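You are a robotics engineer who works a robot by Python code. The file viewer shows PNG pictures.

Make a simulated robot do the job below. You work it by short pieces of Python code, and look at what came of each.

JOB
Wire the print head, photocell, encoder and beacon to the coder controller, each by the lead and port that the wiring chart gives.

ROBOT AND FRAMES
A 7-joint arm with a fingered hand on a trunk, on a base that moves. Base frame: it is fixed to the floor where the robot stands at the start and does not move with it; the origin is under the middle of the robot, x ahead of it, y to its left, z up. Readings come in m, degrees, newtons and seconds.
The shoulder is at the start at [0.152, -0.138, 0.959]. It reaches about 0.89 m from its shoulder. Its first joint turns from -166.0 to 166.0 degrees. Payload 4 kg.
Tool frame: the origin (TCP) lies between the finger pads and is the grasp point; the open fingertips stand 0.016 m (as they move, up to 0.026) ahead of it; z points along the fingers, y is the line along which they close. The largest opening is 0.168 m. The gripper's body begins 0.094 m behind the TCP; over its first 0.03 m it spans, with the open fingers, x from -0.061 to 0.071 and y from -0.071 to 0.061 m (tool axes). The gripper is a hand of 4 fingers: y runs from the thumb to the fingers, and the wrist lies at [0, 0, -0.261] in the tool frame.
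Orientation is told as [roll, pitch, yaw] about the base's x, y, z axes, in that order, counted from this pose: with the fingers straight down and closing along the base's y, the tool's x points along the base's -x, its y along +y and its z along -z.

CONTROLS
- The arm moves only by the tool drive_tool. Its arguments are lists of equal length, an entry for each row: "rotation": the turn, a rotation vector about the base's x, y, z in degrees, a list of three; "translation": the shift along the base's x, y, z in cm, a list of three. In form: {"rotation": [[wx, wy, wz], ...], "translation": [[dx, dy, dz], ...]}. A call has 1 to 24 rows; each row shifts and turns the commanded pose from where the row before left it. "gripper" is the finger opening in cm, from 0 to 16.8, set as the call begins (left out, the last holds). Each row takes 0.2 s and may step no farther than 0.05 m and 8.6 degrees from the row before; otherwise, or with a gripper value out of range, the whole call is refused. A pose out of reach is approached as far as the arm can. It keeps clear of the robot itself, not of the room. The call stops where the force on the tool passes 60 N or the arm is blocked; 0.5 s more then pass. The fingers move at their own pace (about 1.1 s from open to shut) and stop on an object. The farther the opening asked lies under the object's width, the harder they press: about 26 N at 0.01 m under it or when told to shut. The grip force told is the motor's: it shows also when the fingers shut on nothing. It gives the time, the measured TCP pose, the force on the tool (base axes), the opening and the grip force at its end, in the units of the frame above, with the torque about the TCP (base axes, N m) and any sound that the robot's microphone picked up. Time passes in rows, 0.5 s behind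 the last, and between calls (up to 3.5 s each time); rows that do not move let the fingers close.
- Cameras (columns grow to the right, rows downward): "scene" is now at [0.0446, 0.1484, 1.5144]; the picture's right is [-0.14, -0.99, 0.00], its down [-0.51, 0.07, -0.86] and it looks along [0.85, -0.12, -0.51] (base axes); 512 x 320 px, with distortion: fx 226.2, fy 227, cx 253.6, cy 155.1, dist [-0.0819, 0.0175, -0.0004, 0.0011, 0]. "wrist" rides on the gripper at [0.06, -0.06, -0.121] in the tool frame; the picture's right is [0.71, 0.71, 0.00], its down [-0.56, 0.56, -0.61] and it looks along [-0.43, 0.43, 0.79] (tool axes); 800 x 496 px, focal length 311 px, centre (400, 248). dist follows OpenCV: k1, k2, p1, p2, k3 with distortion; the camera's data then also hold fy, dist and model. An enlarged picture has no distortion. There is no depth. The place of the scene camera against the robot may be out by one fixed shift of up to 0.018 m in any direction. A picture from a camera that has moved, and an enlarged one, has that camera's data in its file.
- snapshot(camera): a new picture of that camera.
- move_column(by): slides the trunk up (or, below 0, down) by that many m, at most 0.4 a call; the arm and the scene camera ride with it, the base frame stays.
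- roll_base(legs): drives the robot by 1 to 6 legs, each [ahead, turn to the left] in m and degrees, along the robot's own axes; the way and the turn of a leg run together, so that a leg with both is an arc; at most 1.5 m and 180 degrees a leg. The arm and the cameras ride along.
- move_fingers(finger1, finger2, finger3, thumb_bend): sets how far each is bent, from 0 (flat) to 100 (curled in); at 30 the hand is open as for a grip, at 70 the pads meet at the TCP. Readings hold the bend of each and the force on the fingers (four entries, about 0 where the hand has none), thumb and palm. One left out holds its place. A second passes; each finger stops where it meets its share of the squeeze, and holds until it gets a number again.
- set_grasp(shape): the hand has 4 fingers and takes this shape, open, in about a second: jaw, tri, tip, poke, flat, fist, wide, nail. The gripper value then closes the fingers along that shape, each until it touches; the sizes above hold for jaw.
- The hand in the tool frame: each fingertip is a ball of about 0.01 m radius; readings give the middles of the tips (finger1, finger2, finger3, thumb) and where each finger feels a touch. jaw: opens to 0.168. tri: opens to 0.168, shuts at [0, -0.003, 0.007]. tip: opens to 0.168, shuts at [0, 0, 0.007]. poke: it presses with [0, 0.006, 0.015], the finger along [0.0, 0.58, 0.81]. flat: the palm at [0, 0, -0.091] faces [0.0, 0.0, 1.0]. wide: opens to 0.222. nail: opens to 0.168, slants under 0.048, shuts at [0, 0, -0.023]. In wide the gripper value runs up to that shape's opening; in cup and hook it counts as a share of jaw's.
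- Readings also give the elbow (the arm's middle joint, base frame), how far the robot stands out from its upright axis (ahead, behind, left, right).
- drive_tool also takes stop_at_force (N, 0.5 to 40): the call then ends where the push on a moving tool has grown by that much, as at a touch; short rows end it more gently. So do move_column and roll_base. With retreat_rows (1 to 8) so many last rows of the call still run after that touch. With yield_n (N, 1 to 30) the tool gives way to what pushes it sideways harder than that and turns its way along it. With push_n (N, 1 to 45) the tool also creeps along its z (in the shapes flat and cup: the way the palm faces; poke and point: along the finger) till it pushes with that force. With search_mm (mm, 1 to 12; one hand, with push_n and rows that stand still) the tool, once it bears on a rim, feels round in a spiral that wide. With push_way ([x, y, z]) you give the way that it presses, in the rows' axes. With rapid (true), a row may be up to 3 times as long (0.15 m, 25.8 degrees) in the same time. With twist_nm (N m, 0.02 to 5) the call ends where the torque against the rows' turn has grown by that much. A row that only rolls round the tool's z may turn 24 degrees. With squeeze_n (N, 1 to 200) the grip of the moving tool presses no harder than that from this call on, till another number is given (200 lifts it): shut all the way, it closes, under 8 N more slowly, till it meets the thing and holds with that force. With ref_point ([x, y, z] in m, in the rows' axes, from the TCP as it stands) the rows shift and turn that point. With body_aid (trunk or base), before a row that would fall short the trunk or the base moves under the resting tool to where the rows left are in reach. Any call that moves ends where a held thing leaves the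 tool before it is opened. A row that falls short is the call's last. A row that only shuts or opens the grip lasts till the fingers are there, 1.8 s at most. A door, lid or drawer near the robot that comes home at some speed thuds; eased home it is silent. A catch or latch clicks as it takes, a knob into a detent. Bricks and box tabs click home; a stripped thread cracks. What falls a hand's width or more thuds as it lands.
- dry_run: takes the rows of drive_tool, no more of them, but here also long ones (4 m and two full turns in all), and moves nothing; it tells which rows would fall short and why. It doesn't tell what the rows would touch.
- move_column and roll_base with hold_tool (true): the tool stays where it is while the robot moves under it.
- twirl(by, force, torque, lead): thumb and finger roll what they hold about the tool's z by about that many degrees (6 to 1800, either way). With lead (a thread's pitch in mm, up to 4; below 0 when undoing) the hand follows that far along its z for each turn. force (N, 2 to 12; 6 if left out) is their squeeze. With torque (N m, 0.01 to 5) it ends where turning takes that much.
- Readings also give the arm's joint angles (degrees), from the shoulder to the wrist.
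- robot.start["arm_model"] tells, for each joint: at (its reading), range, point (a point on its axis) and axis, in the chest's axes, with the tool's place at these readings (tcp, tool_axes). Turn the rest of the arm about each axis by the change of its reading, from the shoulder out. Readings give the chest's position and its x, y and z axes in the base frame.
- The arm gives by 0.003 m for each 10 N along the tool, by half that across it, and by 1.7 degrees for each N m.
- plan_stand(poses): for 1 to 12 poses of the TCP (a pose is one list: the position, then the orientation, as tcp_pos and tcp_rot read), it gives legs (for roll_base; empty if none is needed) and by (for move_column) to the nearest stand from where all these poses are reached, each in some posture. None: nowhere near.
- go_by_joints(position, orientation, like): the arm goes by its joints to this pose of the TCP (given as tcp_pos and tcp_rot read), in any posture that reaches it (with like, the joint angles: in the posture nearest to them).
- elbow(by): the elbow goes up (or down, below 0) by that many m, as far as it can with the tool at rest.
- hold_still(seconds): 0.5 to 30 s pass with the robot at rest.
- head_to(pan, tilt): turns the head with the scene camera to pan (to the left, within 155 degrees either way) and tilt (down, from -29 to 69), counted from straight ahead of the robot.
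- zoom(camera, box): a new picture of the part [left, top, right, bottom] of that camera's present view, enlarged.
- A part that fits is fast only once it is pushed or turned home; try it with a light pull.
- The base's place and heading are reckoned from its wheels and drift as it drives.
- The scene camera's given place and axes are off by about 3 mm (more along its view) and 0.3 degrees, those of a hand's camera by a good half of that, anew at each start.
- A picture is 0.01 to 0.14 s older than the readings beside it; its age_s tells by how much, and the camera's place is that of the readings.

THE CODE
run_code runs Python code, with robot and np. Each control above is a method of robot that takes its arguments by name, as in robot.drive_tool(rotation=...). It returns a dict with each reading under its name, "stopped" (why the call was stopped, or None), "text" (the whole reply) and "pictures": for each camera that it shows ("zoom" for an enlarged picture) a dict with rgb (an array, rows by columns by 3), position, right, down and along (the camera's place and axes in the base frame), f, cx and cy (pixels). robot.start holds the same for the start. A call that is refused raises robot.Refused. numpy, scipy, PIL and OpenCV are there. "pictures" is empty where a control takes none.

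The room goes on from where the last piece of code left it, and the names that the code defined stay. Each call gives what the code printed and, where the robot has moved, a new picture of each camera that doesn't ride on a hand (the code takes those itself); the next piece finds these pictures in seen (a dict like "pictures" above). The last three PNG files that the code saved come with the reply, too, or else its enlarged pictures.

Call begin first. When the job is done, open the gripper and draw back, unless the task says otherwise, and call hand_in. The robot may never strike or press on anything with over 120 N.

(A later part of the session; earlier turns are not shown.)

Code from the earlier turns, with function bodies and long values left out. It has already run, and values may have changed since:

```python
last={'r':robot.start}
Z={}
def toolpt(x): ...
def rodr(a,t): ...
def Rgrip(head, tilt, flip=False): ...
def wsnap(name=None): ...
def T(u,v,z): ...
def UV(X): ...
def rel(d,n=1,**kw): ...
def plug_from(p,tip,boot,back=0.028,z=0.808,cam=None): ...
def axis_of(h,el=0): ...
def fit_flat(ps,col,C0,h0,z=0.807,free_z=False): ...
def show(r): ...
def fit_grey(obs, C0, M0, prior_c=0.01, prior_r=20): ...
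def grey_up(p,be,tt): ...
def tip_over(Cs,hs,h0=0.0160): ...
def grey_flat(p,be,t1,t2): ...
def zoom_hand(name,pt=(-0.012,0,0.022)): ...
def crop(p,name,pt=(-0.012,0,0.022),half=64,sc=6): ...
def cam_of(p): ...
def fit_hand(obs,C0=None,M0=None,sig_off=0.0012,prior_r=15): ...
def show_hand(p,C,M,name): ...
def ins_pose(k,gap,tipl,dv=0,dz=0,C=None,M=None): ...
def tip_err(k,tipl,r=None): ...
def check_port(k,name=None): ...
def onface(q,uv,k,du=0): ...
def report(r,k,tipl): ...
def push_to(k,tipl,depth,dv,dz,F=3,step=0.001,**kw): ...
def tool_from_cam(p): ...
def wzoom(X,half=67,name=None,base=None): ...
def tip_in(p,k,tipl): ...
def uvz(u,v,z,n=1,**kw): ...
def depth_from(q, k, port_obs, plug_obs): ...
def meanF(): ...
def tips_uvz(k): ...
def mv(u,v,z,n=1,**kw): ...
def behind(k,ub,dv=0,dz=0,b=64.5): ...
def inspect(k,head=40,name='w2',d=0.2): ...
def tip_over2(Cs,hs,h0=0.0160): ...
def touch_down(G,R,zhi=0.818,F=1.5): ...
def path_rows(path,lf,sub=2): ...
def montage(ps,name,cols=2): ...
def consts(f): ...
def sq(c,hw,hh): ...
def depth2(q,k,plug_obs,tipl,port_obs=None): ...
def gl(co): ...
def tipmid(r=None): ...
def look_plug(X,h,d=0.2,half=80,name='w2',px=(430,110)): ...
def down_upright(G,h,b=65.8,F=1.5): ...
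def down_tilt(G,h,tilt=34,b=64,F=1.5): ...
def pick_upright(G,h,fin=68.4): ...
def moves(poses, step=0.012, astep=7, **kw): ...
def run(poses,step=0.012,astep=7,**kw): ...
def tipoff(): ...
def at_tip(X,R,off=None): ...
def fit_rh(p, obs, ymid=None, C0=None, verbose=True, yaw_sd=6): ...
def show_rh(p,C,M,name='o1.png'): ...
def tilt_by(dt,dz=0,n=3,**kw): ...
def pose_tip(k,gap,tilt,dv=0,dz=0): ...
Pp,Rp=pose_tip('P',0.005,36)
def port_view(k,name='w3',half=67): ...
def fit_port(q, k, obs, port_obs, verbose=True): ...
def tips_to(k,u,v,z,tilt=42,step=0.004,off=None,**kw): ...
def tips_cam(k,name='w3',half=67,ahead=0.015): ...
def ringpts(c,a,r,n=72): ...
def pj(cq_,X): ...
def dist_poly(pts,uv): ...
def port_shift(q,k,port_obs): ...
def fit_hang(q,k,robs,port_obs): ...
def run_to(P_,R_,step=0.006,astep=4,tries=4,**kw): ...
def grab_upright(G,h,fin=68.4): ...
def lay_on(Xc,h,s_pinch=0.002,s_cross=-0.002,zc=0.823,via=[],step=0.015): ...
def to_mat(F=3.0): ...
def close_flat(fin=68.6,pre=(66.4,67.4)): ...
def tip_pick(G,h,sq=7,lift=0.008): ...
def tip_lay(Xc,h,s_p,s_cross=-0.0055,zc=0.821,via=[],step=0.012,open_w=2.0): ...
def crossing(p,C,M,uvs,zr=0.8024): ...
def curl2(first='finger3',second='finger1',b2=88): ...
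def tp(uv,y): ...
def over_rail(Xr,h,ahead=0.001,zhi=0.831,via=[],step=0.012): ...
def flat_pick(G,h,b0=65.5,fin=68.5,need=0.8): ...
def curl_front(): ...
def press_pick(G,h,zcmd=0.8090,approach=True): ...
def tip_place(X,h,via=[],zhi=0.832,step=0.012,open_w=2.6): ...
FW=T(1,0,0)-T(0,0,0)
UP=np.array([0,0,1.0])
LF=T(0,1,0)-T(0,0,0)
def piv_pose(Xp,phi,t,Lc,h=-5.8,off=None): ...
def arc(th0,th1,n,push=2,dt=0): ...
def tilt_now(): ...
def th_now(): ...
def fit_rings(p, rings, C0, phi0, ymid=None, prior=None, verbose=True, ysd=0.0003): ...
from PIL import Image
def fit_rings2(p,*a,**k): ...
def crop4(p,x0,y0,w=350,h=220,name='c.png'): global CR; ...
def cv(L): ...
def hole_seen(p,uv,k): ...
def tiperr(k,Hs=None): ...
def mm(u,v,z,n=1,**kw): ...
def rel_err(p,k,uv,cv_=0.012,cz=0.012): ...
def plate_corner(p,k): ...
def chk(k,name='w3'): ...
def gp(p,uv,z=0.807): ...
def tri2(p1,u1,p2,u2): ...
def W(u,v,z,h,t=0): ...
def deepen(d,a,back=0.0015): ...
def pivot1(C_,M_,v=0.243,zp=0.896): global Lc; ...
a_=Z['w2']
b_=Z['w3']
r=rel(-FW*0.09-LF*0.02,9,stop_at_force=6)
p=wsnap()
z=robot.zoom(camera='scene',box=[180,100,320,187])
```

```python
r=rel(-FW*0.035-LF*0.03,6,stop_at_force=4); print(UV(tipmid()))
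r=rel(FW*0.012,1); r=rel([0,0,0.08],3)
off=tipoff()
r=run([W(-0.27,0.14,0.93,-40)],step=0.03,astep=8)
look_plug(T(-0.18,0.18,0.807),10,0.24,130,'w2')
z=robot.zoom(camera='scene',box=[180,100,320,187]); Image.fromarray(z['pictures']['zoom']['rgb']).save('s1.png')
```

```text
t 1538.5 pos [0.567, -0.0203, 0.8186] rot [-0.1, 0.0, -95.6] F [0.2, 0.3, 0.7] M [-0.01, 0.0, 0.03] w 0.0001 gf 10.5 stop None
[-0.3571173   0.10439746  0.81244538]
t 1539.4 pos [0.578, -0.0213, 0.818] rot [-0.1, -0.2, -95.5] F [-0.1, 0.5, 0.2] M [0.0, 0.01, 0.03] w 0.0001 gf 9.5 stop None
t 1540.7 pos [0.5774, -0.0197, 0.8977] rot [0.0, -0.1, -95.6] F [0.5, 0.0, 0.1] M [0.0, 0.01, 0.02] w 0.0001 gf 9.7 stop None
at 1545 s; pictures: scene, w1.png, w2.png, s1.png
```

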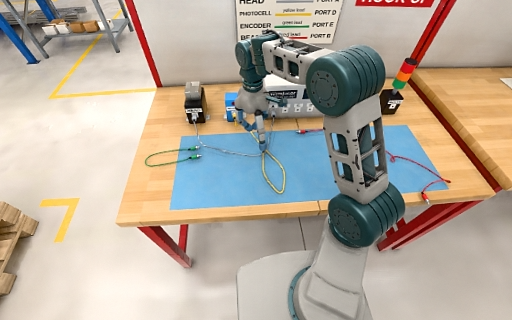

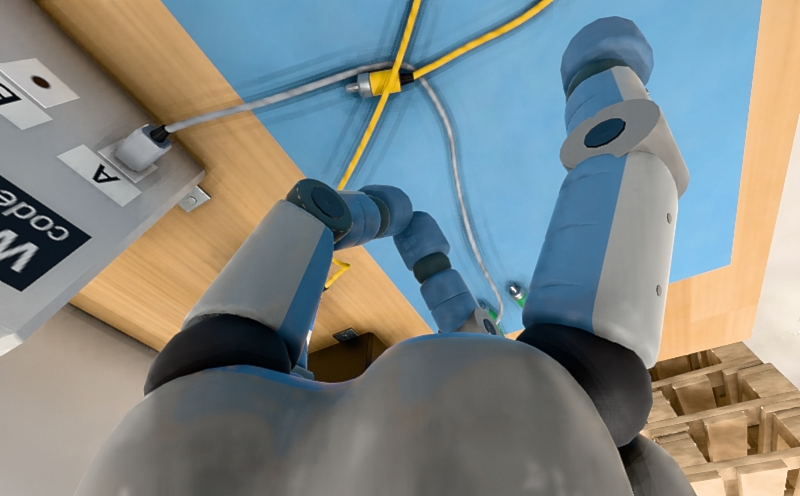

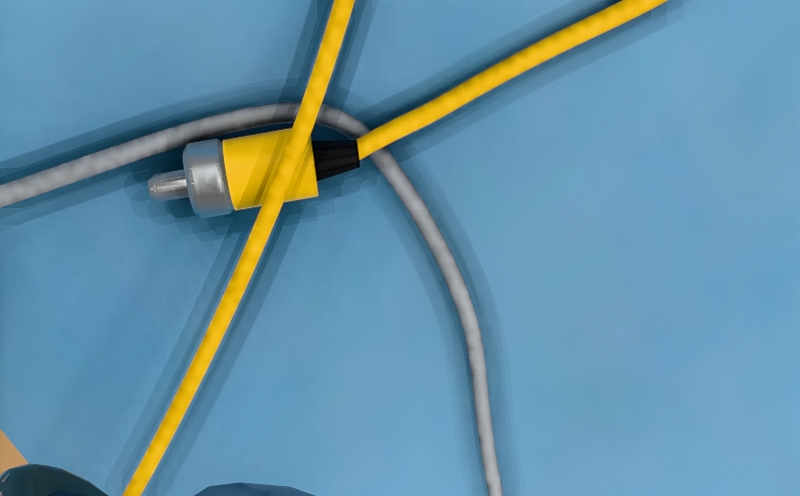

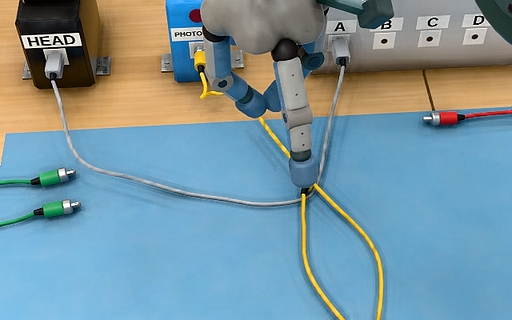

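```python
q=Z['w2']
Cy,hy=plug_from(q,(149,187),(360,152))
for uv in [(0,195),(100,160),(200,128),(300,112),(345,122),(385,160),(440,250),(470,340),(495,490)]: print('grey',np.round(UV(gp(q,uv,0.803)),3))
for uv,z in [((132,490),0.808),((200,355),0.812),((262,230),0.815),((305,120),0.815),((342,5),0.811)]: print('P strand',np.round(UV(gp(q,uv,z)),3))
for uv in [(420,120),(520,60),(650,3)]: print('y2 strand',np.round(UV(gp(q,uv,0.804)),3))
sp_=seen['scene']
def gps(p,uv,z=0.803):
    return gp(p,uv,z)
zs=z['pictures']['zoom'] if isinstance(z,dict) else None
zs=robot.zoom(camera='scene',box=[200,120,340,207])['pictures']['zoom']; Image.fromarray(zs['rgb']).save('s1.png')
```

```text
len 0.0474 grip [0.7679 0.0088 0.808 ] uv [-0.163  0.153  0.808] head -27.0
grey [-0.105  0.128  0.803]
grey [-0.129  0.134  0.803]
grey [-0.152  0.14   0.803]
grey [-0.173  0.148  0.803]
grey [-0.18   0.154  0.803]
grey [-0.184  0.165  0.803]
grey [-0.187  0.189  0.803]
grey [-0.185  0.212  0.803]
grey [-0.174  0.253  0.803]
P strand [-0.088  0.202  0.808]
P strand [-0.126  0.179  0.812]
P strand [-0.155  0.162  0.815]
P strand [-0.174  0.148  0.815]
P strand [-0.19   0.135  0.811]
y2 strand [-0.195  0.162  0.804]
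y2 strand [-0.218  0.163  0.804]
y2 strand [-0.245  0.166  0.804]
at 1545 s; pictures: s1.png
```

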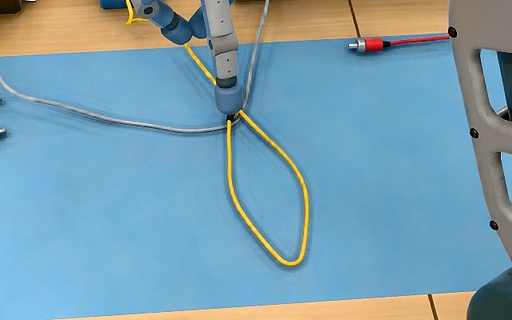

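```python
off=tipoff()
r=run([W(-0.22,0.17,0.95,-50),W(-0.22,0.19,0.93,-96)],step=0.03,astep=8)
r=robot.set_grasp(shape='poke'); last['r']=r
r=robot.hold_still(seconds=0.8); last['r']=r
print(r['bend'],r['fingertips'])
p=wsnap()
zs=robot.zoom(camera='scene',box=[190,70,330,157])['pictures']['zoom']; Image.fromarray(zs['rgb']).save('s1.png')
```

```text
[73.0, 73.0, 73.0, 70.0] [[0.0207, -0.0005, -0.0267], [0.0002, 0.0206, -0.026], [-0.0214, -0.0003, -0.0257], [0.0, -0.0007, 0.0074]]
at 1551 s; pictures: scene, s1.png
```

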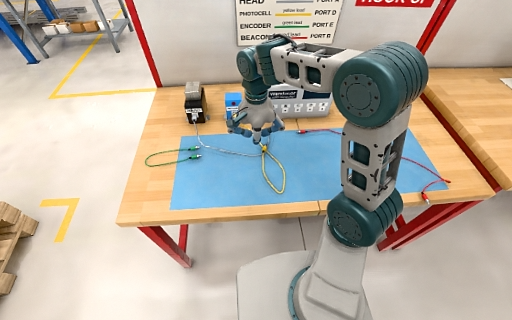

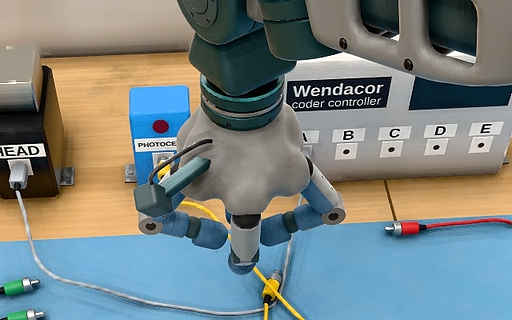

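```python
Rp=rodr(-LF*np.radians(20))@Rgrip(-96,0) if 1 else None
print(Rp[:,2]@FW, Rp[:,2])
offp=np.array([0,-0.0007,0.0074])
def WP(u,v,z): return (T(u,v,z)-Rp@offp,Rp)
def peg(): return UV(toolpt(offp))
r=run([WP(-0.15,0.225,0.88),WP(-0.13,0.225,0.822)],step=0.02,astep=6); print(peg(),r['force'])
r=rel([0,0,-0.014],9,stop_at_force=2.5); print(peg())
zt=peg()[2]+0.0006
r=run([WP(-0.112,0.195,zt),WP(-0.110,0.145,zt)],step=0.008,astep=6,stop_at_force=5); print(peg(),r['force'],r['stopped'])
p=wsnap(); Z['w2']=wzoom(T(-0.16,0.15,0.807),140,'w2')
zs=robot.zoom(camera='scene',box=[215,105,315,167])['pictures']['zoom']; Image.fromarray(zs['rgb']).save('s1.png')
```

```text
Traceback (most recent call last):
  File "code305", line 1, in <module>
    Rp=rodr(-LF*np.radians(20))@Rgrip(-96,0) if 1 else None
       ~~~~^^^^^^^^^^^^^^^^^^^^
TypeError: rodr() missing 1 required positional argument: 't'
at 1551 s; pictures: none, as the robot has not moved
```

```python
from scipy.spatial.transform import Rotation as Rot_
Rp=Rot_.from_rotvec(-LF*np.radians(20)).as_matrix()@Rgrip(-96,0)
print(Rp[:,2]@FW, Rp[:,2]); assert Rp[:,2]@FW>0.3
offp=np.array([0,-0.0007,0.0074])
def WP(u,v,z): return (T(u,v,z)-Rp@offp,Rp)
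def peg(): return UV(toolpt(offp))
r=run([WP(-0.15,0.225,0.88),WP(-0.13,0.225,0.822)],step=0.02,astep=6); print(peg(),r['force'])
r=rel([0,0,-0.014],9,stop_at_force=2.5); print(peg())
zt=peg()[2]+0.0006
r=run([WP(-0.112,0.195,zt),WP(-0.110,0.145,zt)],step=0.008,astep=6,stop_at_force=5); print(peg(),r['force'],r['stopped'])
p=wsnap(); Z['w2']=wzoom(T(-0.16,0.15,0.807),140,'w2')
zs=robot.zoom(camera='scene',box=[215,105,315,167])['pictures']['zoom']; Image.fromarray(zs['rgb']).save('s1.png')
```

```text
0.3420201433256687 [ 0.34032905 -0.03396936 -0.93969262]
[-0.12880115  0.22641754  0.8214972 ] [-0.1, -0.5, -0.4]
t 1555.3 pos [0.8074, 0.0785, 0.815] rot [19.9, 0.4, -96.0] F [0.6, -0.1, 0.5] M [0.0, 0.0, -0.02] w 0.0001 gf 0.1 stop stopped in row 9: the force on the tool changed by as much as was asked; the commanded pose now lies on the row's line, as far along as the tool got
[-0.12849723  0.22667131  0.80780378]
[-0.10907928  0.14489556  0.81030378] [0.2, 0.2, -0.3] None
at 1559 s; pictures: scene, w2.png, s1.png
```

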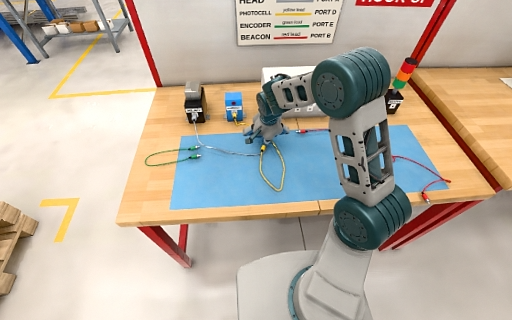

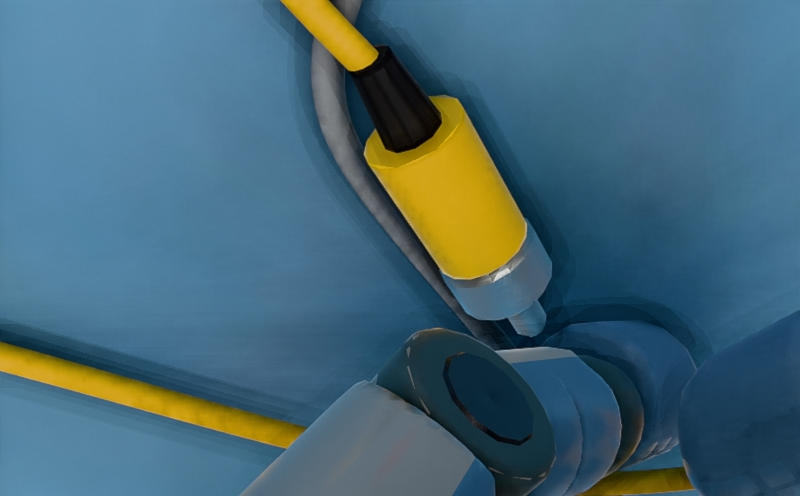

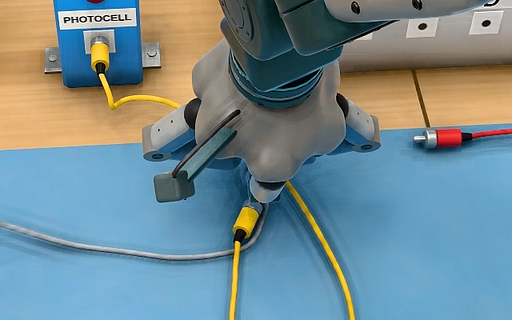

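```python
Cy,hy=plug_from(Z['w2'],(530,330),(364,58))
r=run([WP(-0.112,0.105,0.809),WP(-0.125,0.095,0.809)],step=0.008,astep=6,stop_at_force=3); print(peg(),r['force'],r['stopped'])
Z['w2']=wzoom(T(-0.16,0.14,0.807),140,'w2')
zs=robot.zoom(camera='scene',box=[215,105,315,167])['pictures']['zoom']; Image.fromarray(zs['rgb']).save('s1.png')
```

```text
len 0.0474 grip [0.7712 0.0145 0.808 ] uv [-0.16   0.159  0.808] head -31.6
STOP stopped in row 4: the force on the tool changed by as much as was asked; the com
[-0.11096619  0.1238502   0.80891344] [0.0, 1.0, 1.3] stopped in row 4: the force on the tool changed by as much as was asked; the commanded pose now lies on the row's line, as far along as the tool got
at 1561 s; pictures: scene, w2.png, s1.png
```

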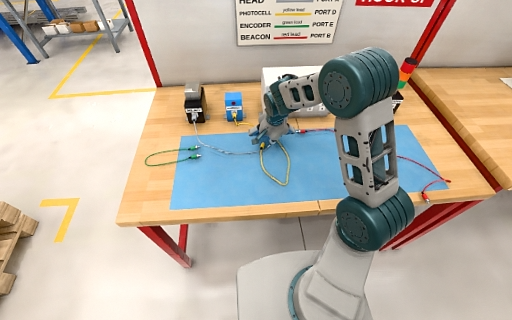

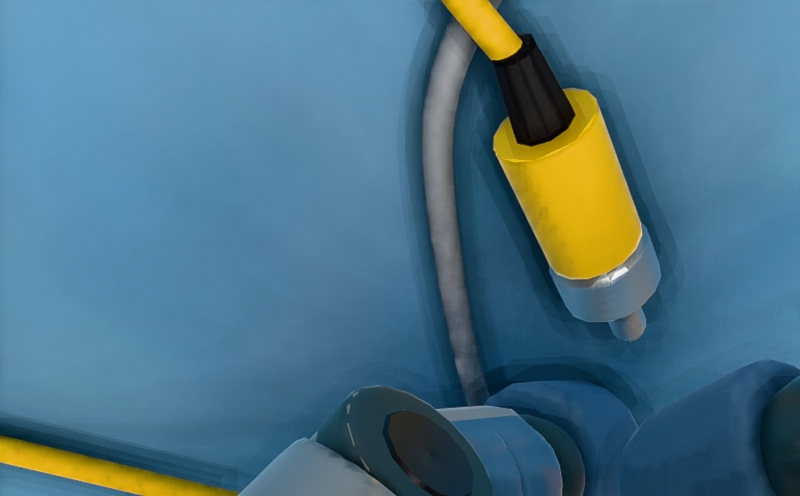

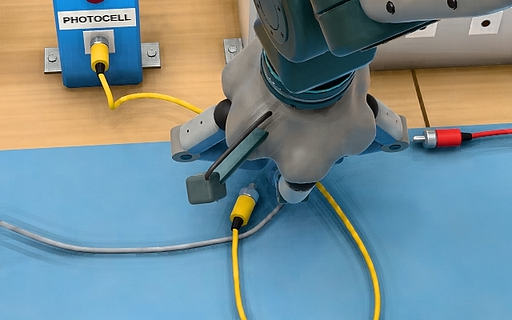

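```python
r=run([WP(-0.125,0.108,0.8103),WP(-0.165,0.113,0.8103),WP(-0.185,0.125,0.8103)],step=0.008,astep=6,stop_at_force=4); print(peg(),r['force'],r['stopped'])
Z['w2']=wzoom(T(-0.16,0.14,0.807),140,'w2')
zs=robot.zoom(camera='scene',box=[215,105,315,167])['pictures']['zoom']; Image.fromarray(zs['rgb']).save('s1.png')
```

```text
STOP stopped in row 11: the force on the tool changed by as much as was asked; the co
[-0.16814247  0.11574717  0.81311345] [0.5, 1.8, 5.4] stopped in row 11: the force on the tool changed by as much as was asked; the commanded pose now lies on the row's line, as far along as the tool got
at 1564 s; pictures: scene, w2.png, s1.png
```

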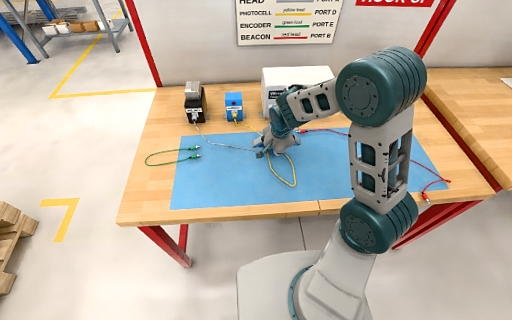

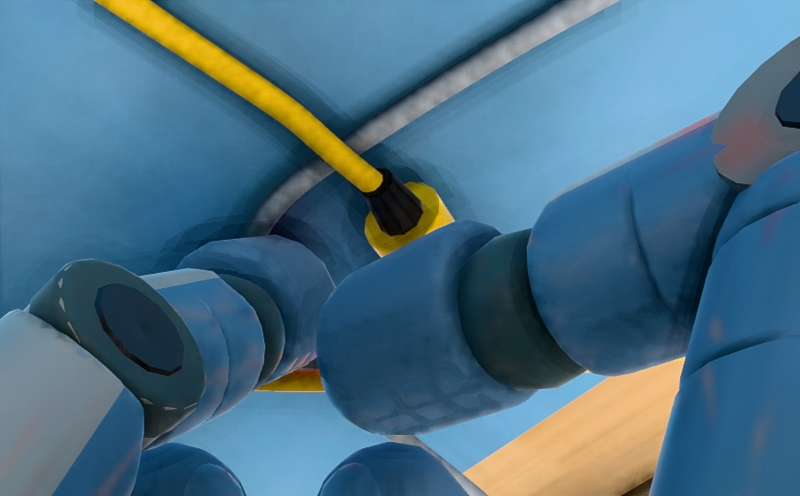

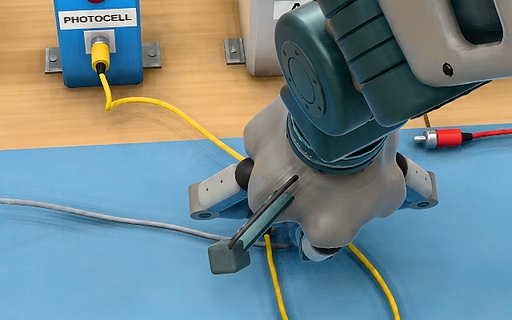

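```python
r=run([WP(-0.160,0.117,0.816),WP(-0.165,0.12,0.89)],step=0.015,astep=6)
off=np.array([0,0,0.0065])
r=run([W(-0.22,0.15,0.94,-50)],step=0.03,astep=8)
r=robot.set_grasp(shape='tip'); last['r']=r
r=robot.drive_tool(rotation=[[0,0,0]]*4,translation=[[0,0,0]]*4,gripper=2.4,squeeze_n=10); last['r']=r
look_plug(T(-0.165,0.15,0.807),-25,0.22,130,'w2')
zs=robot.zoom(camera='scene',box=[175,95,315,182])['pictures']['zoom']; Image.fromarray(zs['rgb']).save('s1.png')
```

```text
at 1575 s; pictures: scene, w1.png, w2.png, s1.png
```

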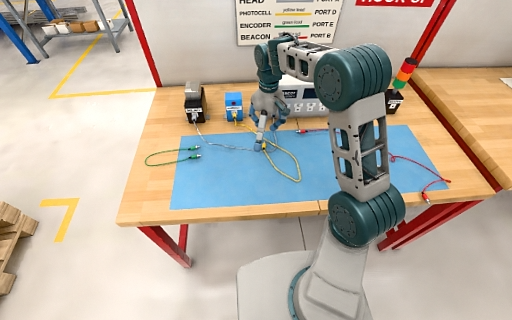

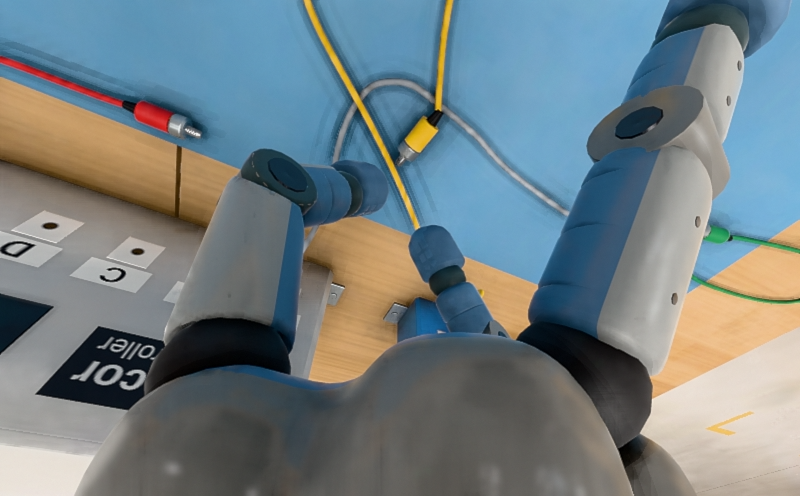

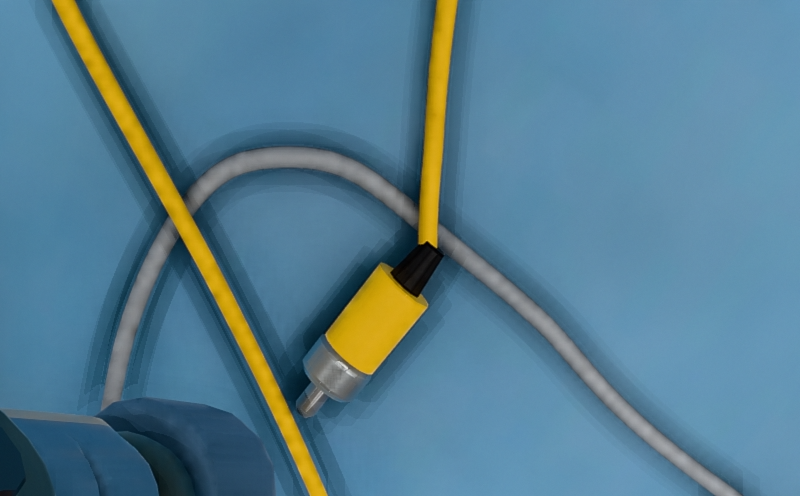

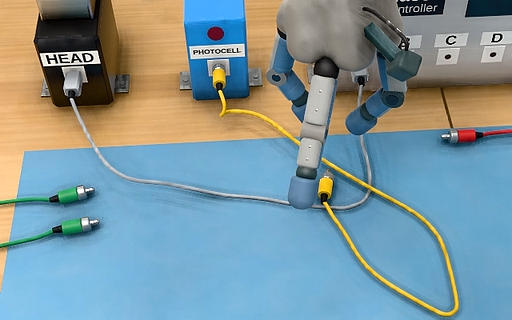

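```python
q=Z['w2']
Cy,hy=plug_from(q,(300,413),(430,252))
Cy,hy=fit_flat([q],'y',Cy,hy); ax=axis_of(hy)
ra,rb_=gp(q,(600,385),0.8024),gp(q,(700,475),0.8024)
dr=(rb_-ra)/np.linalg.norm(ra-rb_); hrail=np.degrees(np.arctan2(dr[1],dr[0])); print(UV(ra),UV(rb_),hrail)
for uv in [(380,187),(440,238),(500,285),(560,340)]:
    X=gp(q,uv,0.8024); print(uv,np.round(UV(X),4),'s %.1f lat %.1f'%((X-Cy)@ax*1e3,np.cross(ax,X-Cy)[2]*1e3))
G=Cy-ax*0.006
for dh in (0,5): print(UV(G+axis_of(hy+dh)*0.124))
```

```text
len 0.0458 grip [0.7832 0.0077 0.808 ] uv [-0.147  0.154  0.808] head -17.9
fit [0.7834 0.008  0.807 ] -18.2 rms mm 0.51
[-0.15560447  0.21067511  0.8024    ] [-0.14711921  0.24787393  0.8024    ] 71.45036389714738
(380, 187) [-0.1711  0.1429  0.8024] s -20.8 lat -16.1
(440, 238) [-0.1678  0.1594  0.8024] s -21.2 lat 0.8
(500, 285) [-0.165   0.1766  0.8024] s -22.1 lat 18.1
(560, 340) [-0.1605  0.1958  0.8024] s -21.9 lat 37.9
[-0.03205381  0.12857398  0.80699995]
[-0.0301801   0.13922808  0.80699995]
at 1575 s; pictures: none, as the robot has not moved
```

```python
G=Cy-ax*0.0058
Rh=Rgrip(hy+4,0)
r=run([(np.r_[(G-FW*0.015)[:2],0.89],Rh),(np.r_[G[:2],0.86],Rh)],step=0.02,astep=7,stop_at_force=5); print(r['stopped'])
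ok=tip_pick(G,hy+4,4,0.008)
print(ok,last['r']['bend'],last['r']['gripper_width'])
if ok:
    Xr=ra+dr*0.005
    off=tipoff()
    over_rail(Xr,hrail-35,via=[W(-0.175,0.17,0.838,5)]) if False else None
    r=run([W(-0.165,0.16,0.838,hy+6),W(-0.18,0.19,0.836,hrail-35)],step=0.015,astep=8)
    over_rail(Xr,hrail-35)
Z['w2']=wzoom(tipmid()-UP*0.004,80,'w2')
```

```text
None
t 1580.2 pos [0.7792, 0.0087, 0.8231] rot [-0.2, 0.2, -13.9] F [-1.0, -0.3, 0.9] M [0.0, 0.0, -0.01] w 0.0226 gf 0.0 stop None
t 1582.2 pos [0.7799, 0.0096, 0.8186] rot [-0.2, 0.1, -13.9] F [0.3, -0.7, 0.1] M [0.0, -0.03, 0.0] w 0.0237 gf 0.0 stop stopped in row 8: the force on the tool changed by as much as was asked; the commanded pose now lies on the row's line, as far along as the tool got
tips [0.7797 0.0099 0.8114] err [1.7 0.6]
 b 68.0 68.0 tips [0.0141, 0.007] [-0.0133, 0.0064] ff 7.5 4.8 touch [[-0.0001, 0.0096, 0.0126], [-0.0003, -0.0062, 0.0088]] F [-0.8, 0.3, 2.8] z 0.8186
[0.77977314 0.00980768 0.8118988 ]
t 1585.0 pos [0.779, 0.0081, 0.825] rot [-0.1, 0.1, -13.9] F [0.4, -0.3, 0.2] M [-0.02, 0.03, 0.0] w 0.0087 gf 3.8 stop None
 b 68.0 68.0 tips [0.0141, 0.007] [-0.0133, 0.0064] ff 4.2 4.1 touch [[-0.0003, 0.0065, 0.0088], [-0.0003, -0.0057, 0.0091]] F [0.4, -0.3, 0.2] z 0.825
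True [19.0, 68.0, 20.0, 68.0] 0.0087
 b 68.0 69.0 tips [0.0141, 0.007] [-0.0124, 0.0076] ff 4.3 4.5 touch [[-0.0008, 0.0073, 0.0099], [0.0011, -0.0062, 0.0103]] F [-0.3, 0.5, 0.2] z 0.8267
tips [0.7858 0.0674 0.8194] aim [0.7831 0.0705 0.8024]
at 1589 s; pictures: scene, w2.png
```

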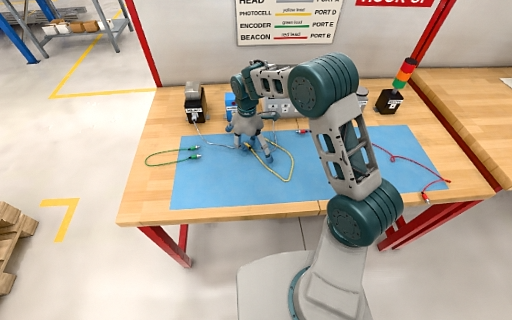

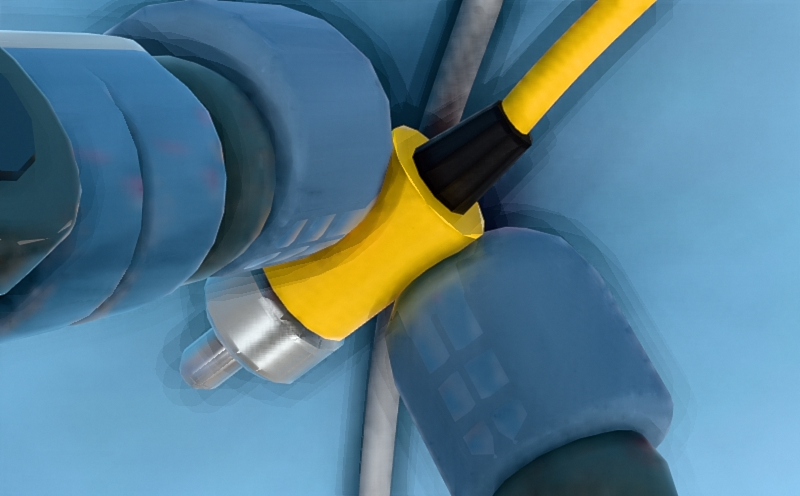

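```python
C_,M_=fit_rh(Z['w2'],[((200,368),0.0245),((516,122),-0.020)],yaw_sd=3)
s,n,a=crossing(Z['w2'],C_,M_,[(443,115),(378,440)])
sp=(tipoff()-C_)@M_[:,0]
d=n*((s-(sp+0.0005))*(a@n)); print(d)
def press_rail(d,a,back=0.0015):
    tm=tipmid()
    r=rel([d[0],d[1],0.8160-tm[2]],2)
    r=robot.drive_tool(rotation=[[0,0,0]]*2,translation=[[0,0,0]]*2,squeeze_n=1.0); last['r']=r
    for i in range(4):
        tm=tipmid(r); dz=0.8116-tm[2]
        if dz>-0.0004: break
        b=-a*back/2 if i<2 else np.zeros(3)
        r=rel([b[0],b[1],max(dz-0.0005,-0.0035)],5,squeeze_n=1.0,stop_at_force=8)
        show(r); print(tipmid(r))
        if r['force'][2]>7: break
    Z['w3']=wzoom(tipmid(),67,'w3')
press_rail(d,a,back=0.002)
```

```text
res [ 0.3  0.1 -0.1  0.1 -0.6 -1.1  1. ] C [-0.003   0.0003  0.0113] rel pitch -2.3 yaw -3.3 pinch at -2.7 mm, tips above axis 4.1 mm
crossing at s=-10.9 mm, angle 40
[-0.0052907   0.00166007 -0.        ]
t 1589.6 pos [0.7807, 0.0695, 0.8218] rot [0.0, 0.2, 36.4] F [-0.4, 0.1, 0.4] M [0.03, -0.01, -0.03] w 0.0052 gf 3.6 stop None
t 1591.9 pos [0.778, 0.0683, 0.8199] rot [0.0, 0.2, 36.4] F [-1.4, -0.8, 4.5] M [0.04, -0.01, -0.02] w 0.0065 gf 1.1 stop None
 b 67.0 69.0 tips [0.0143, 0.0072] [-0.0145, 0.007] ff 3.8 3.9 touch [[0.0001, 0.0066, 0.0086], [-0.0003, -0.0062, 0.0097]] F [-1.4, -0.8, 4.5] z 0.8199
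[0.77816013 0.06829382 0.81279952]
t 1593.1 pos [0.7767, 0.069, 0.8196] rot [0.0, 0.2, 36.4] F [0.0, 1.1, 2.9] M [0.02, 0.02, -0.02] w 0.0065 gf 0.6 stop None
 b 67.0 69.0 tips [0.0143, 0.0072] [-0.0145, 0.007] ff 5.1 2.6 touch [[-0.0001, 0.0108, 0.0113], [-0.0011, -0.0067, 0.0088]] F [0.0, 1.1, 2.9] z 0.8196
[0.77686013 0.06899382 0.81249952]
t 1594.3 pos [0.7764, 0.069, 0.8195] rot [0.0, 0.1, 36.4] F [-0.7, 0.5, 4.9] M [-0.03, -0.03, -0.03] w 0.007 gf 1.2 stop None
 b 67.0 68.0 tips [0.0143, 0.0072] [-0.0145, 0.007] ff 5.5 4.8 touch [[-0.0005, 0.0097, 0.0119], [-0.0002, -0.0088, 0.0119]] F [-0.7, 0.5, 4.9] z 0.8195
[0.7765701  0.06900117 0.81239975]
t 1595.5 pos [0.7764, 0.0691, 0.8194] rot [-0.2, 0.0, 36.3] F [-1.8, -1.0, 8.5] M [-0.03, 0.03, -0.01] w 0.0071 gf 0.8 stop None
 b 67.0 68.0 tips [0.0143, 0.0072] [-0.0145, 0.007] ff 6.3 6.7 touch [[0.0007, 0.0105, 0.0134], [-0.0012, -0.0115, 0.0136]] F [-1.8, -1.0, 8.5] z 0.8194
[0.77659476 0.06908824 0.81230039]
at 1596 s; pictures: scene, w3.png
```

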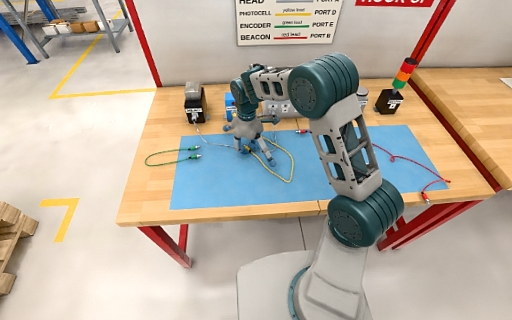

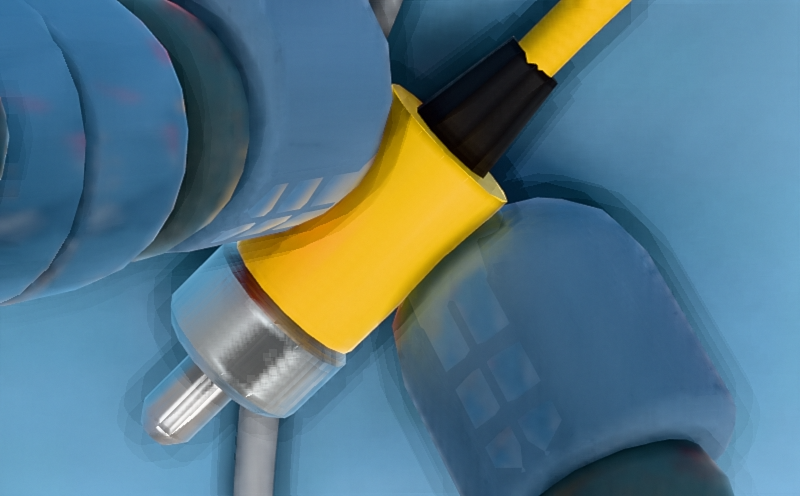

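```python
C_,M_=fit_rh(Z['w3'],[((168,419),0.0245),((535,60),-0.020)],yaw_sd=3)
s,n,a=crossing(Z['w3'],C_,M_,[(388,10),(256,460)])
show_rh(Z['w3'],C_,M_)
```

```text
res [ 0.2 -0.  -0.1  0.1 -0.3 -0.5  0.2] C [-0.0024 -0.0004  0.0072] rel pitch -14.1 yaw -1.6 pinch at -2.1 mm, tips above axis 0.7 mm
crossing at s=4.3 mm, angle 32
at 1596 s; pictures: o1.png
```

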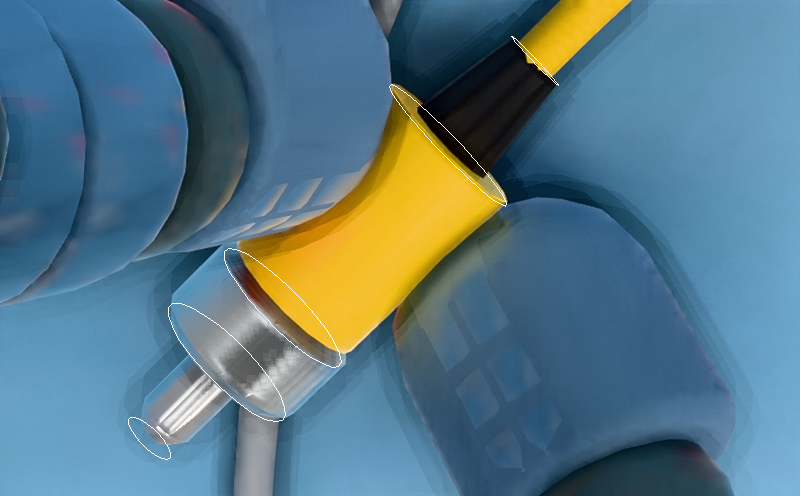

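```python
r=robot.drive_tool(rotation=[[0,0,0]]*2,translation=[[0,0,0]]*2,squeeze_n=4); last['r']=r
r=rel([0,0,0.007],2)
ah=np.r_[a[:2],0]/np.linalg.norm(a[:2])
r=rel(ah*0.0085,3)
Z['w3']=wzoom(tipmid(),67,'w3'); print(tipmid())
```

```text
t 1597.4 pos [0.7763, 0.0696, 0.8219] rot [-0.1, 0.0, 36.3] F [0.0, -0.4, -0.2] M [0.04, 0.01, 0.01] w 0.0076 gf 3.5 stop None
t 1598.3 pos [0.783, 0.0732, 0.8224] rot [-0.1, 0.0, 36.3] F [0.1, -0.1, 1.4] M [0.01, -0.01, -0.01] w 0.0076 gf 4.4 stop None
[0.78296709 0.07316034 0.81525001]
at 1598 s; pictures: scene, w3.png
```

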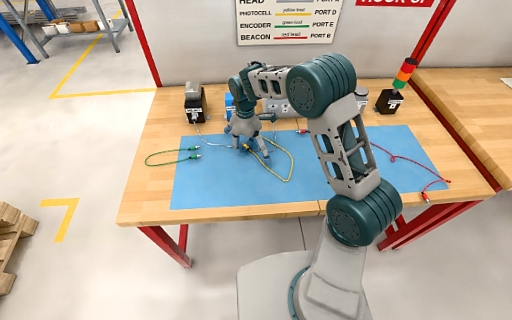

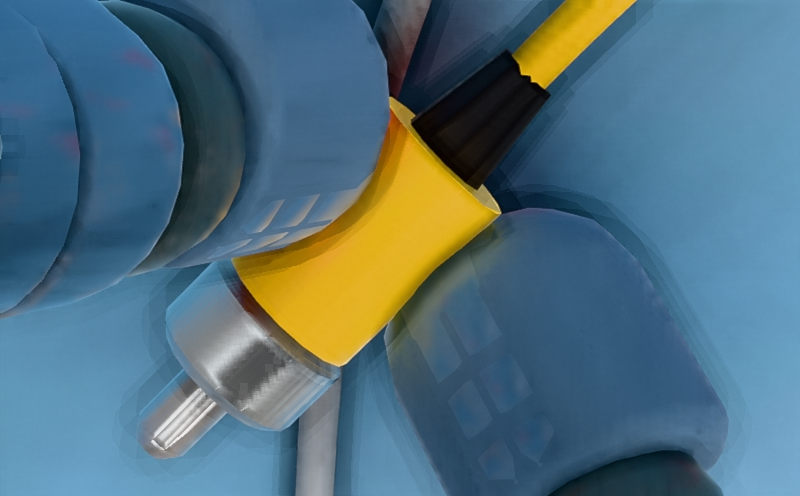

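```python
C_,M_=fit_rh(Z['w3'],[((164,433),0.0245),((528,73),-0.020)],yaw_sd=3)
s,n,a=crossing(Z['w3'],C_,M_,[(408,10),(316,470)])
```

```text
res [ 0.1 -0.  -0.1  0.1 -0.2 -0.3  0.1] C [-0.0024 -0.0002  0.0069] rel pitch -13.6 yaw -1.0 pinch at -2.5 mm, tips above axis 0.4 mm
crossing at s=-3.0 mm, angle 36
at 1598 s; pictures: none, as the robot has not moved
```

```python
r=rel(ah*0.002+np.array([0,0,-0.004]),4,stop_at_force=4); show(r); print(tipmid())
r=robot.drive_tool(rotation=[[0,0,0]]*4,translation=[[0,0,0]]*4,gripper=1.3,squeeze_n=8); last['r']=r
show(r); print(tipmid())
Z['w3']=wzoom(tipmid(),67,'w3')
```

```text
t 1599.6 pos [0.7851, 0.0747, 0.8188] rot [-0.1, 0.0, 36.3] F [-0.2, -0.1, 1.2] M [0.04, 0.06, -0.02] w 0.0077 gf 4.3 stop None
 b 68.0 68.0 tips [0.0147, 0.0072] [-0.0141, 0.0071] ff 6.1 5.0 touch [[-0.0004, 0.0082, 0.0087], [-0.0007, -0.0061, 0.0085]] F [-0.2, -0.1, 1.2] z 0.8188
[0.78484919 0.07487252 0.81164949]
 b 67.0 67.0 tips [0.0149, 0.0076] [-0.0161, 0.0064] ff 0.3 0.2 touch [] F [0.2, -0.1, 0.5] z 0.8185
[0.78550125 0.07398819 0.81150106]
at 1601 s; pictures: scene, w3.png
```

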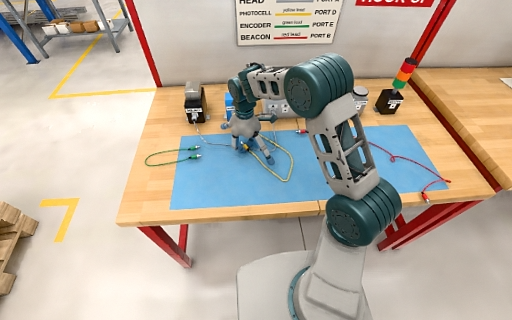

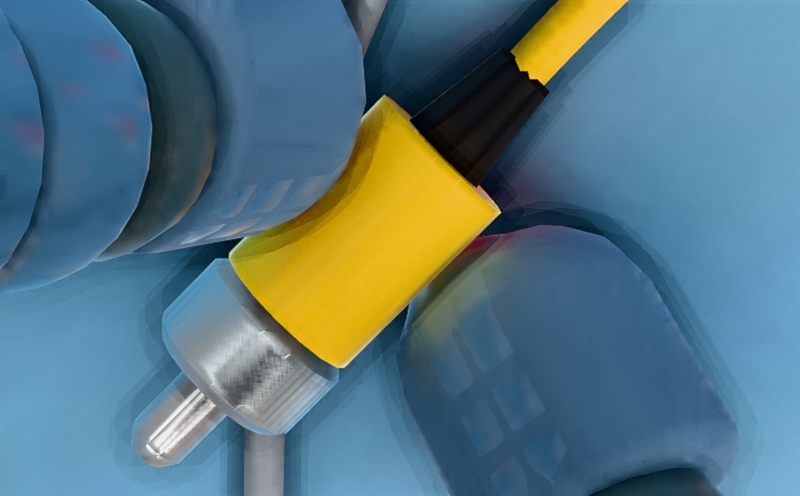

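```python
r=robot.drive_tool(rotation=[[0,0,0]]*6,translation=[[0,0,0]]*6,gripper=0,squeeze_n=4,push_n=2); last['r']=r
show(r)
r=rel([0,0,0.016],3); show(r)
r=rel(-ah*0.075+LF*0.01,5)
r=rel([0,0,-0.018],10,stop_at_force=2.5); show(r); print(UV(tipmid()))
r=robot.drive_tool(rotation=[[0,0,0]]*4,translation=[[0,0,0]]*4,gripper=2.0,squeeze_n=8); last['r']=r
r=rel([0,0,0.003],1); r=rel(-ah*0.004,2)
Z['w3']=wzoom(tipmid()-UP*0.006,90,'w3'); print(tipmid())
```

```text
b 67.0 69.0 tips [0.0145, 0.0079] [-0.0129, 0.0071] ff 7.8 5.7 touch [[0.0004, 0.0093, 0.0117], [-0.0006, -0.0064, 0.0085]] F [0.6, -0.3, 4.1] z 0.8191
t 1603.8 pos [0.7852, 0.0747, 0.8355] rot [-0.1, 0.0, 36.3] F [0.9, 0.0, 0.6] M [-0.01, 0.0, -0.01] w 0.0048 gf 4.2 stop None
 b 67.0 69.0 tips [0.0145, 0.0079] [-0.0129, 0.0071] ff 5.3 5.1 touch [[0.0, 0.0082, 0.009], [-0.0012, -0.0066, 0.0091]] F [0.9, 0.0, 0.6] z 0.8355
t 1605.3 pos [0.7262, 0.043, 0.8353] rot [0.3, 0.3, 36.3] F [0.2, 0.4, -0.8] M [0.0, -0.03, -0.02] w 0.0051 gf 4.5 stop None
t 1608.0 pos [0.7253, 0.0435, 0.8192] rot [0.4, 0.3, 36.3] F [-0.1, -0.5, 1.0] M [-0.01, 0.03, 0.01] w 0.005 gf 4.1 stop stopped in row 10: the force on the tool changed by as much as was asked; the commanded pose now lies on the row's line, as far along as the tool got
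 b 67.0 69.0 tips [0.0145, 0.0079] [-0.0129, 0.0071] ff 6.2 5.8 touch [[-0.0006, 0.0083, 0.0103], [0.0002, -0.006, 0.0087]] F [-0.1, -0.5, 1.0] z 0.8192
[-0.20950985  0.18395577  0.81170823]
t 1610.0 pos [0.725, 0.0416, 0.8203] rot [0.3, 0.3, 36.3] F [0.3, 0.3, -0.2] M [0.02, 0.01, -0.01] w 0.0196 gf 0.1 stop None
t 1610.9 pos [0.7215, 0.0398, 0.8228] rot [0.3, 0.3, 36.3] F [0.2, -0.6, 0.3] M [0.01, 0.0, 0.02] w 0.0196 gf 0.0 stop None
[0.72125153 0.04015993 0.81570203]
at 1611 s; pictures: scene, w3.png
```

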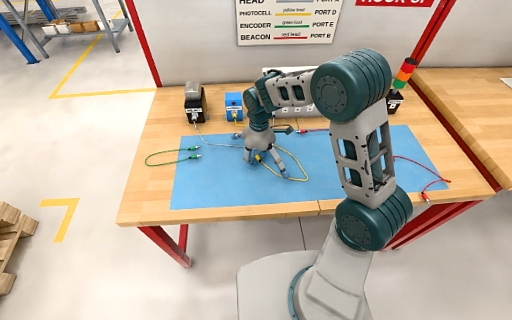

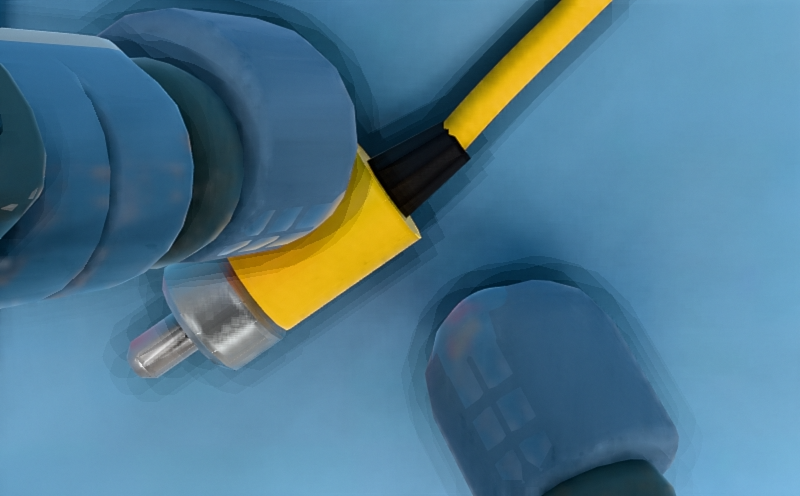

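```python
q=Z['w3']
Xr_=gp(q,(389,194),0.8063); Xt_=gp(q,(136,363),0.819); Xb_=gp(q,(457,141),0.803)
print(np.linalg.norm(Xt_-Xr_),np.linalg.norm(Xb_-Xr_))
ax=np.r_[(Xt_-Xr_)[:2],0]; ax/=np.linalg.norm(ax); hy=np.degrees(np.arctan2(ax[1],ax[0])); print(UV(Xr_),hy)
r=rel([0,0,0.03],3)
r=robot.drive_tool(rotation=[[0,0,0]]*4,translation=[[0,0,0]]*4,gripper=0,squeeze_n=10); last['r']=r
off=tipoff(); Rh=Rgrip(hy,0)
Xn=Xr_+ax*0.021
r=run([(at_tip(np.r_[Xn[:2],0.836],Rh,off),Rh)],step=0.01,astep=5)
r=rel([0,0,-0.02],12,stop_at_force=2.5); show(r); print(tipmid())
r=rel([0,0,0.022],3)
r=robot.drive_tool(rotation=[[0,0,0]]*4,translation=[[0,0,0]]*4,gripper=2.4,squeeze_n=10); last['r']=r
r=rel(-ax*0.018-UP*0.012,3)
Z['w3']=wzoom(np.r_[tipmid()[:2],0.808],110,'w3'); print(tipmid())
```

```text
0.035469752736314995 0.010009355463321195
[-0.2116316   0.17800512  0.8063    ] 18.50396204320764
t 1611.8 pos [0.7226, 0.0406, 0.8528] rot [0.3, 0.3, 36.3] F [0.1, -0.4, 0.5] M [0.0, 0.01, -0.01] w 0.0196 gf 0.0 stop None
t 1618.5 pos [0.7413, 0.0445, 0.8225] rot [-0.3, -0.3, 18.9] F [0.6, -0.3, 0.8] M [0.03, -0.03, 0.0] w 0.0 gf 9.9 stop None
 b 71.0 70.0 tips [0.0068, 0.0081] [-0.0062, 0.0069] ff 0.0 0.1 touch [] F [0.6, -0.3, 0.8] z 0.8225
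[0.74125271 0.04475939 0.81499863]
t 1619.8 pos [0.742, 0.046, 0.8462] rot [-0.3, -0.3, 18.8] F [0.3, 0.0, -0.3] M [0.01, 0.01, 0.01] w 0.0 gf 9.9 stop None
t 1622.6 pos [0.724, 0.04, 0.8331] rot [-0.3, -0.3, 18.8] F [0.0, -0.1, 0.3] M [-0.03, 0.02, -0.03] w 0.0236 gf 0.0 stop None
[0.72458595 0.03963286 0.8261549 ]
at 1623 s; pictures: scene, w3.png
```

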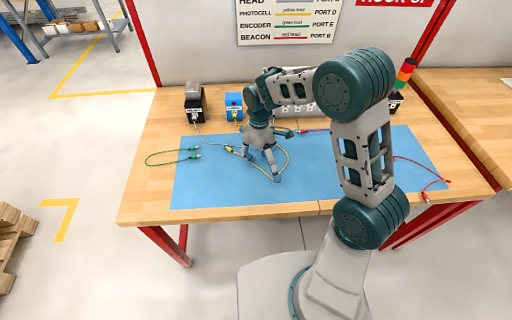

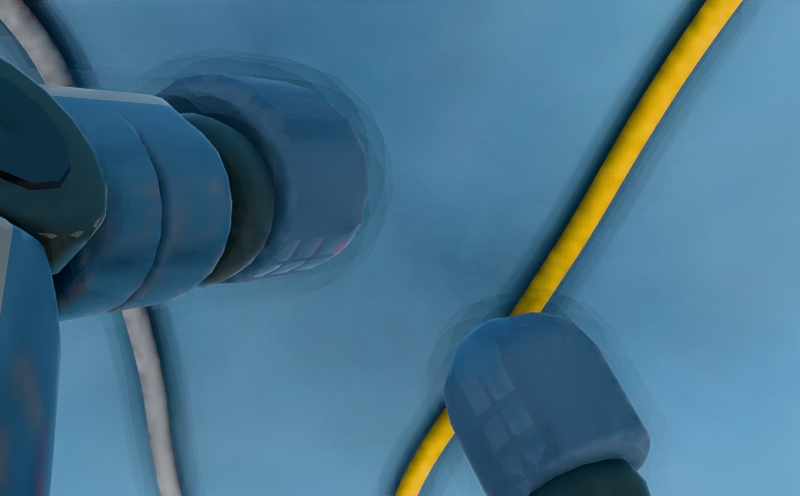

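```python
off=tipoff()
r=run([W(-0.21,0.18,0.90,18)],step=0.03,astep=8)
look_plug(T(-0.18,0.26,0.807),40,0.23,140,'w2')
zs=robot.zoom(camera='scene',box=[175,105,315,192])['pictures']['zoom']; Image.fromarray(zs['rgb']).save('s1.png')
```

```text
at 1626 s; pictures: scene, w1.png, w2.png, s1.png
```

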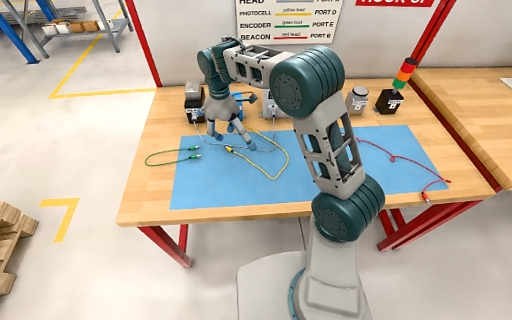

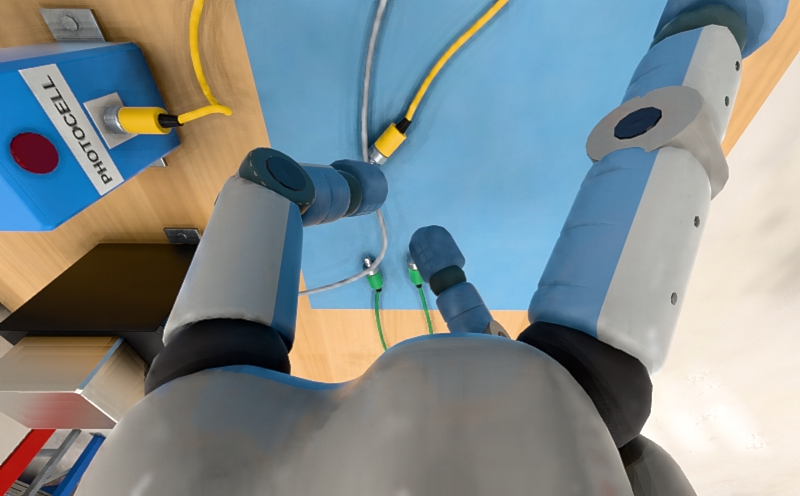

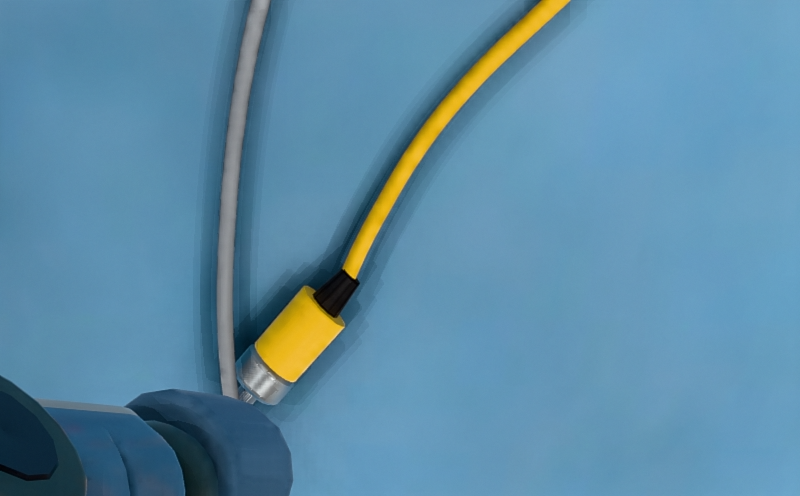

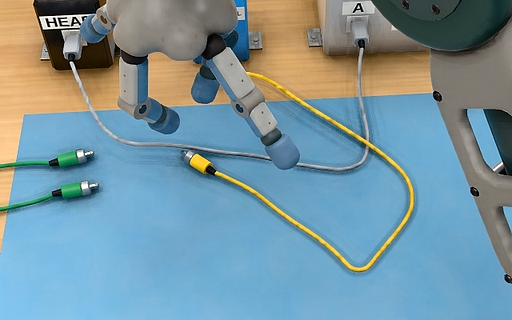

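```python
q=Z['w2']
Xb_=gp(q,(350,275),0.807); Xf_=gp(q,(273,362),0.807)
ax=(Xf_-Xb_); print(np.linalg.norm(ax)); ax/=np.linalg.norm(ax)
Cy,hy=fit_flat([q],'y',Xf_-ax*0.010,np.degrees(np.arctan2(ax[1],ax[0]))); ax=axis_of(hy); print(UV(Cy))
for uv in [(258,5),(238,120),(226,230),(224,320),(230,390)]:
    X=gp(q,uv,0.8024); print(uv,np.round(UV(X),4),'s %.1f lat %.1f'%((X-Cy)@ax*1e3,np.cross(ax,X-Cy)[2]*1e3))
```

```text
0.02927318989088733
fit [0.7874 0.1381 0.807 ] 43.2 rms mm 0.59
[-0.15620486  0.2838998   0.80699995]
(258, 5) [-0.1479  0.2159  0.8024] s -45.8 lat -51.0
(238, 120) [-0.1427  0.237   0.8024] s -26.4 lat -41.0
(226, 230) [-0.1387  0.2603  0.8024] s -6.3 lat -28.8
(224, 320) [-0.1369  0.2819  0.8024] s 11.1 lat -15.8
(230, 390) [-0.1375  0.3006  0.8024] s 24.9 lat -3.1
at 1626 s; pictures: none, as the robot has not moved
```

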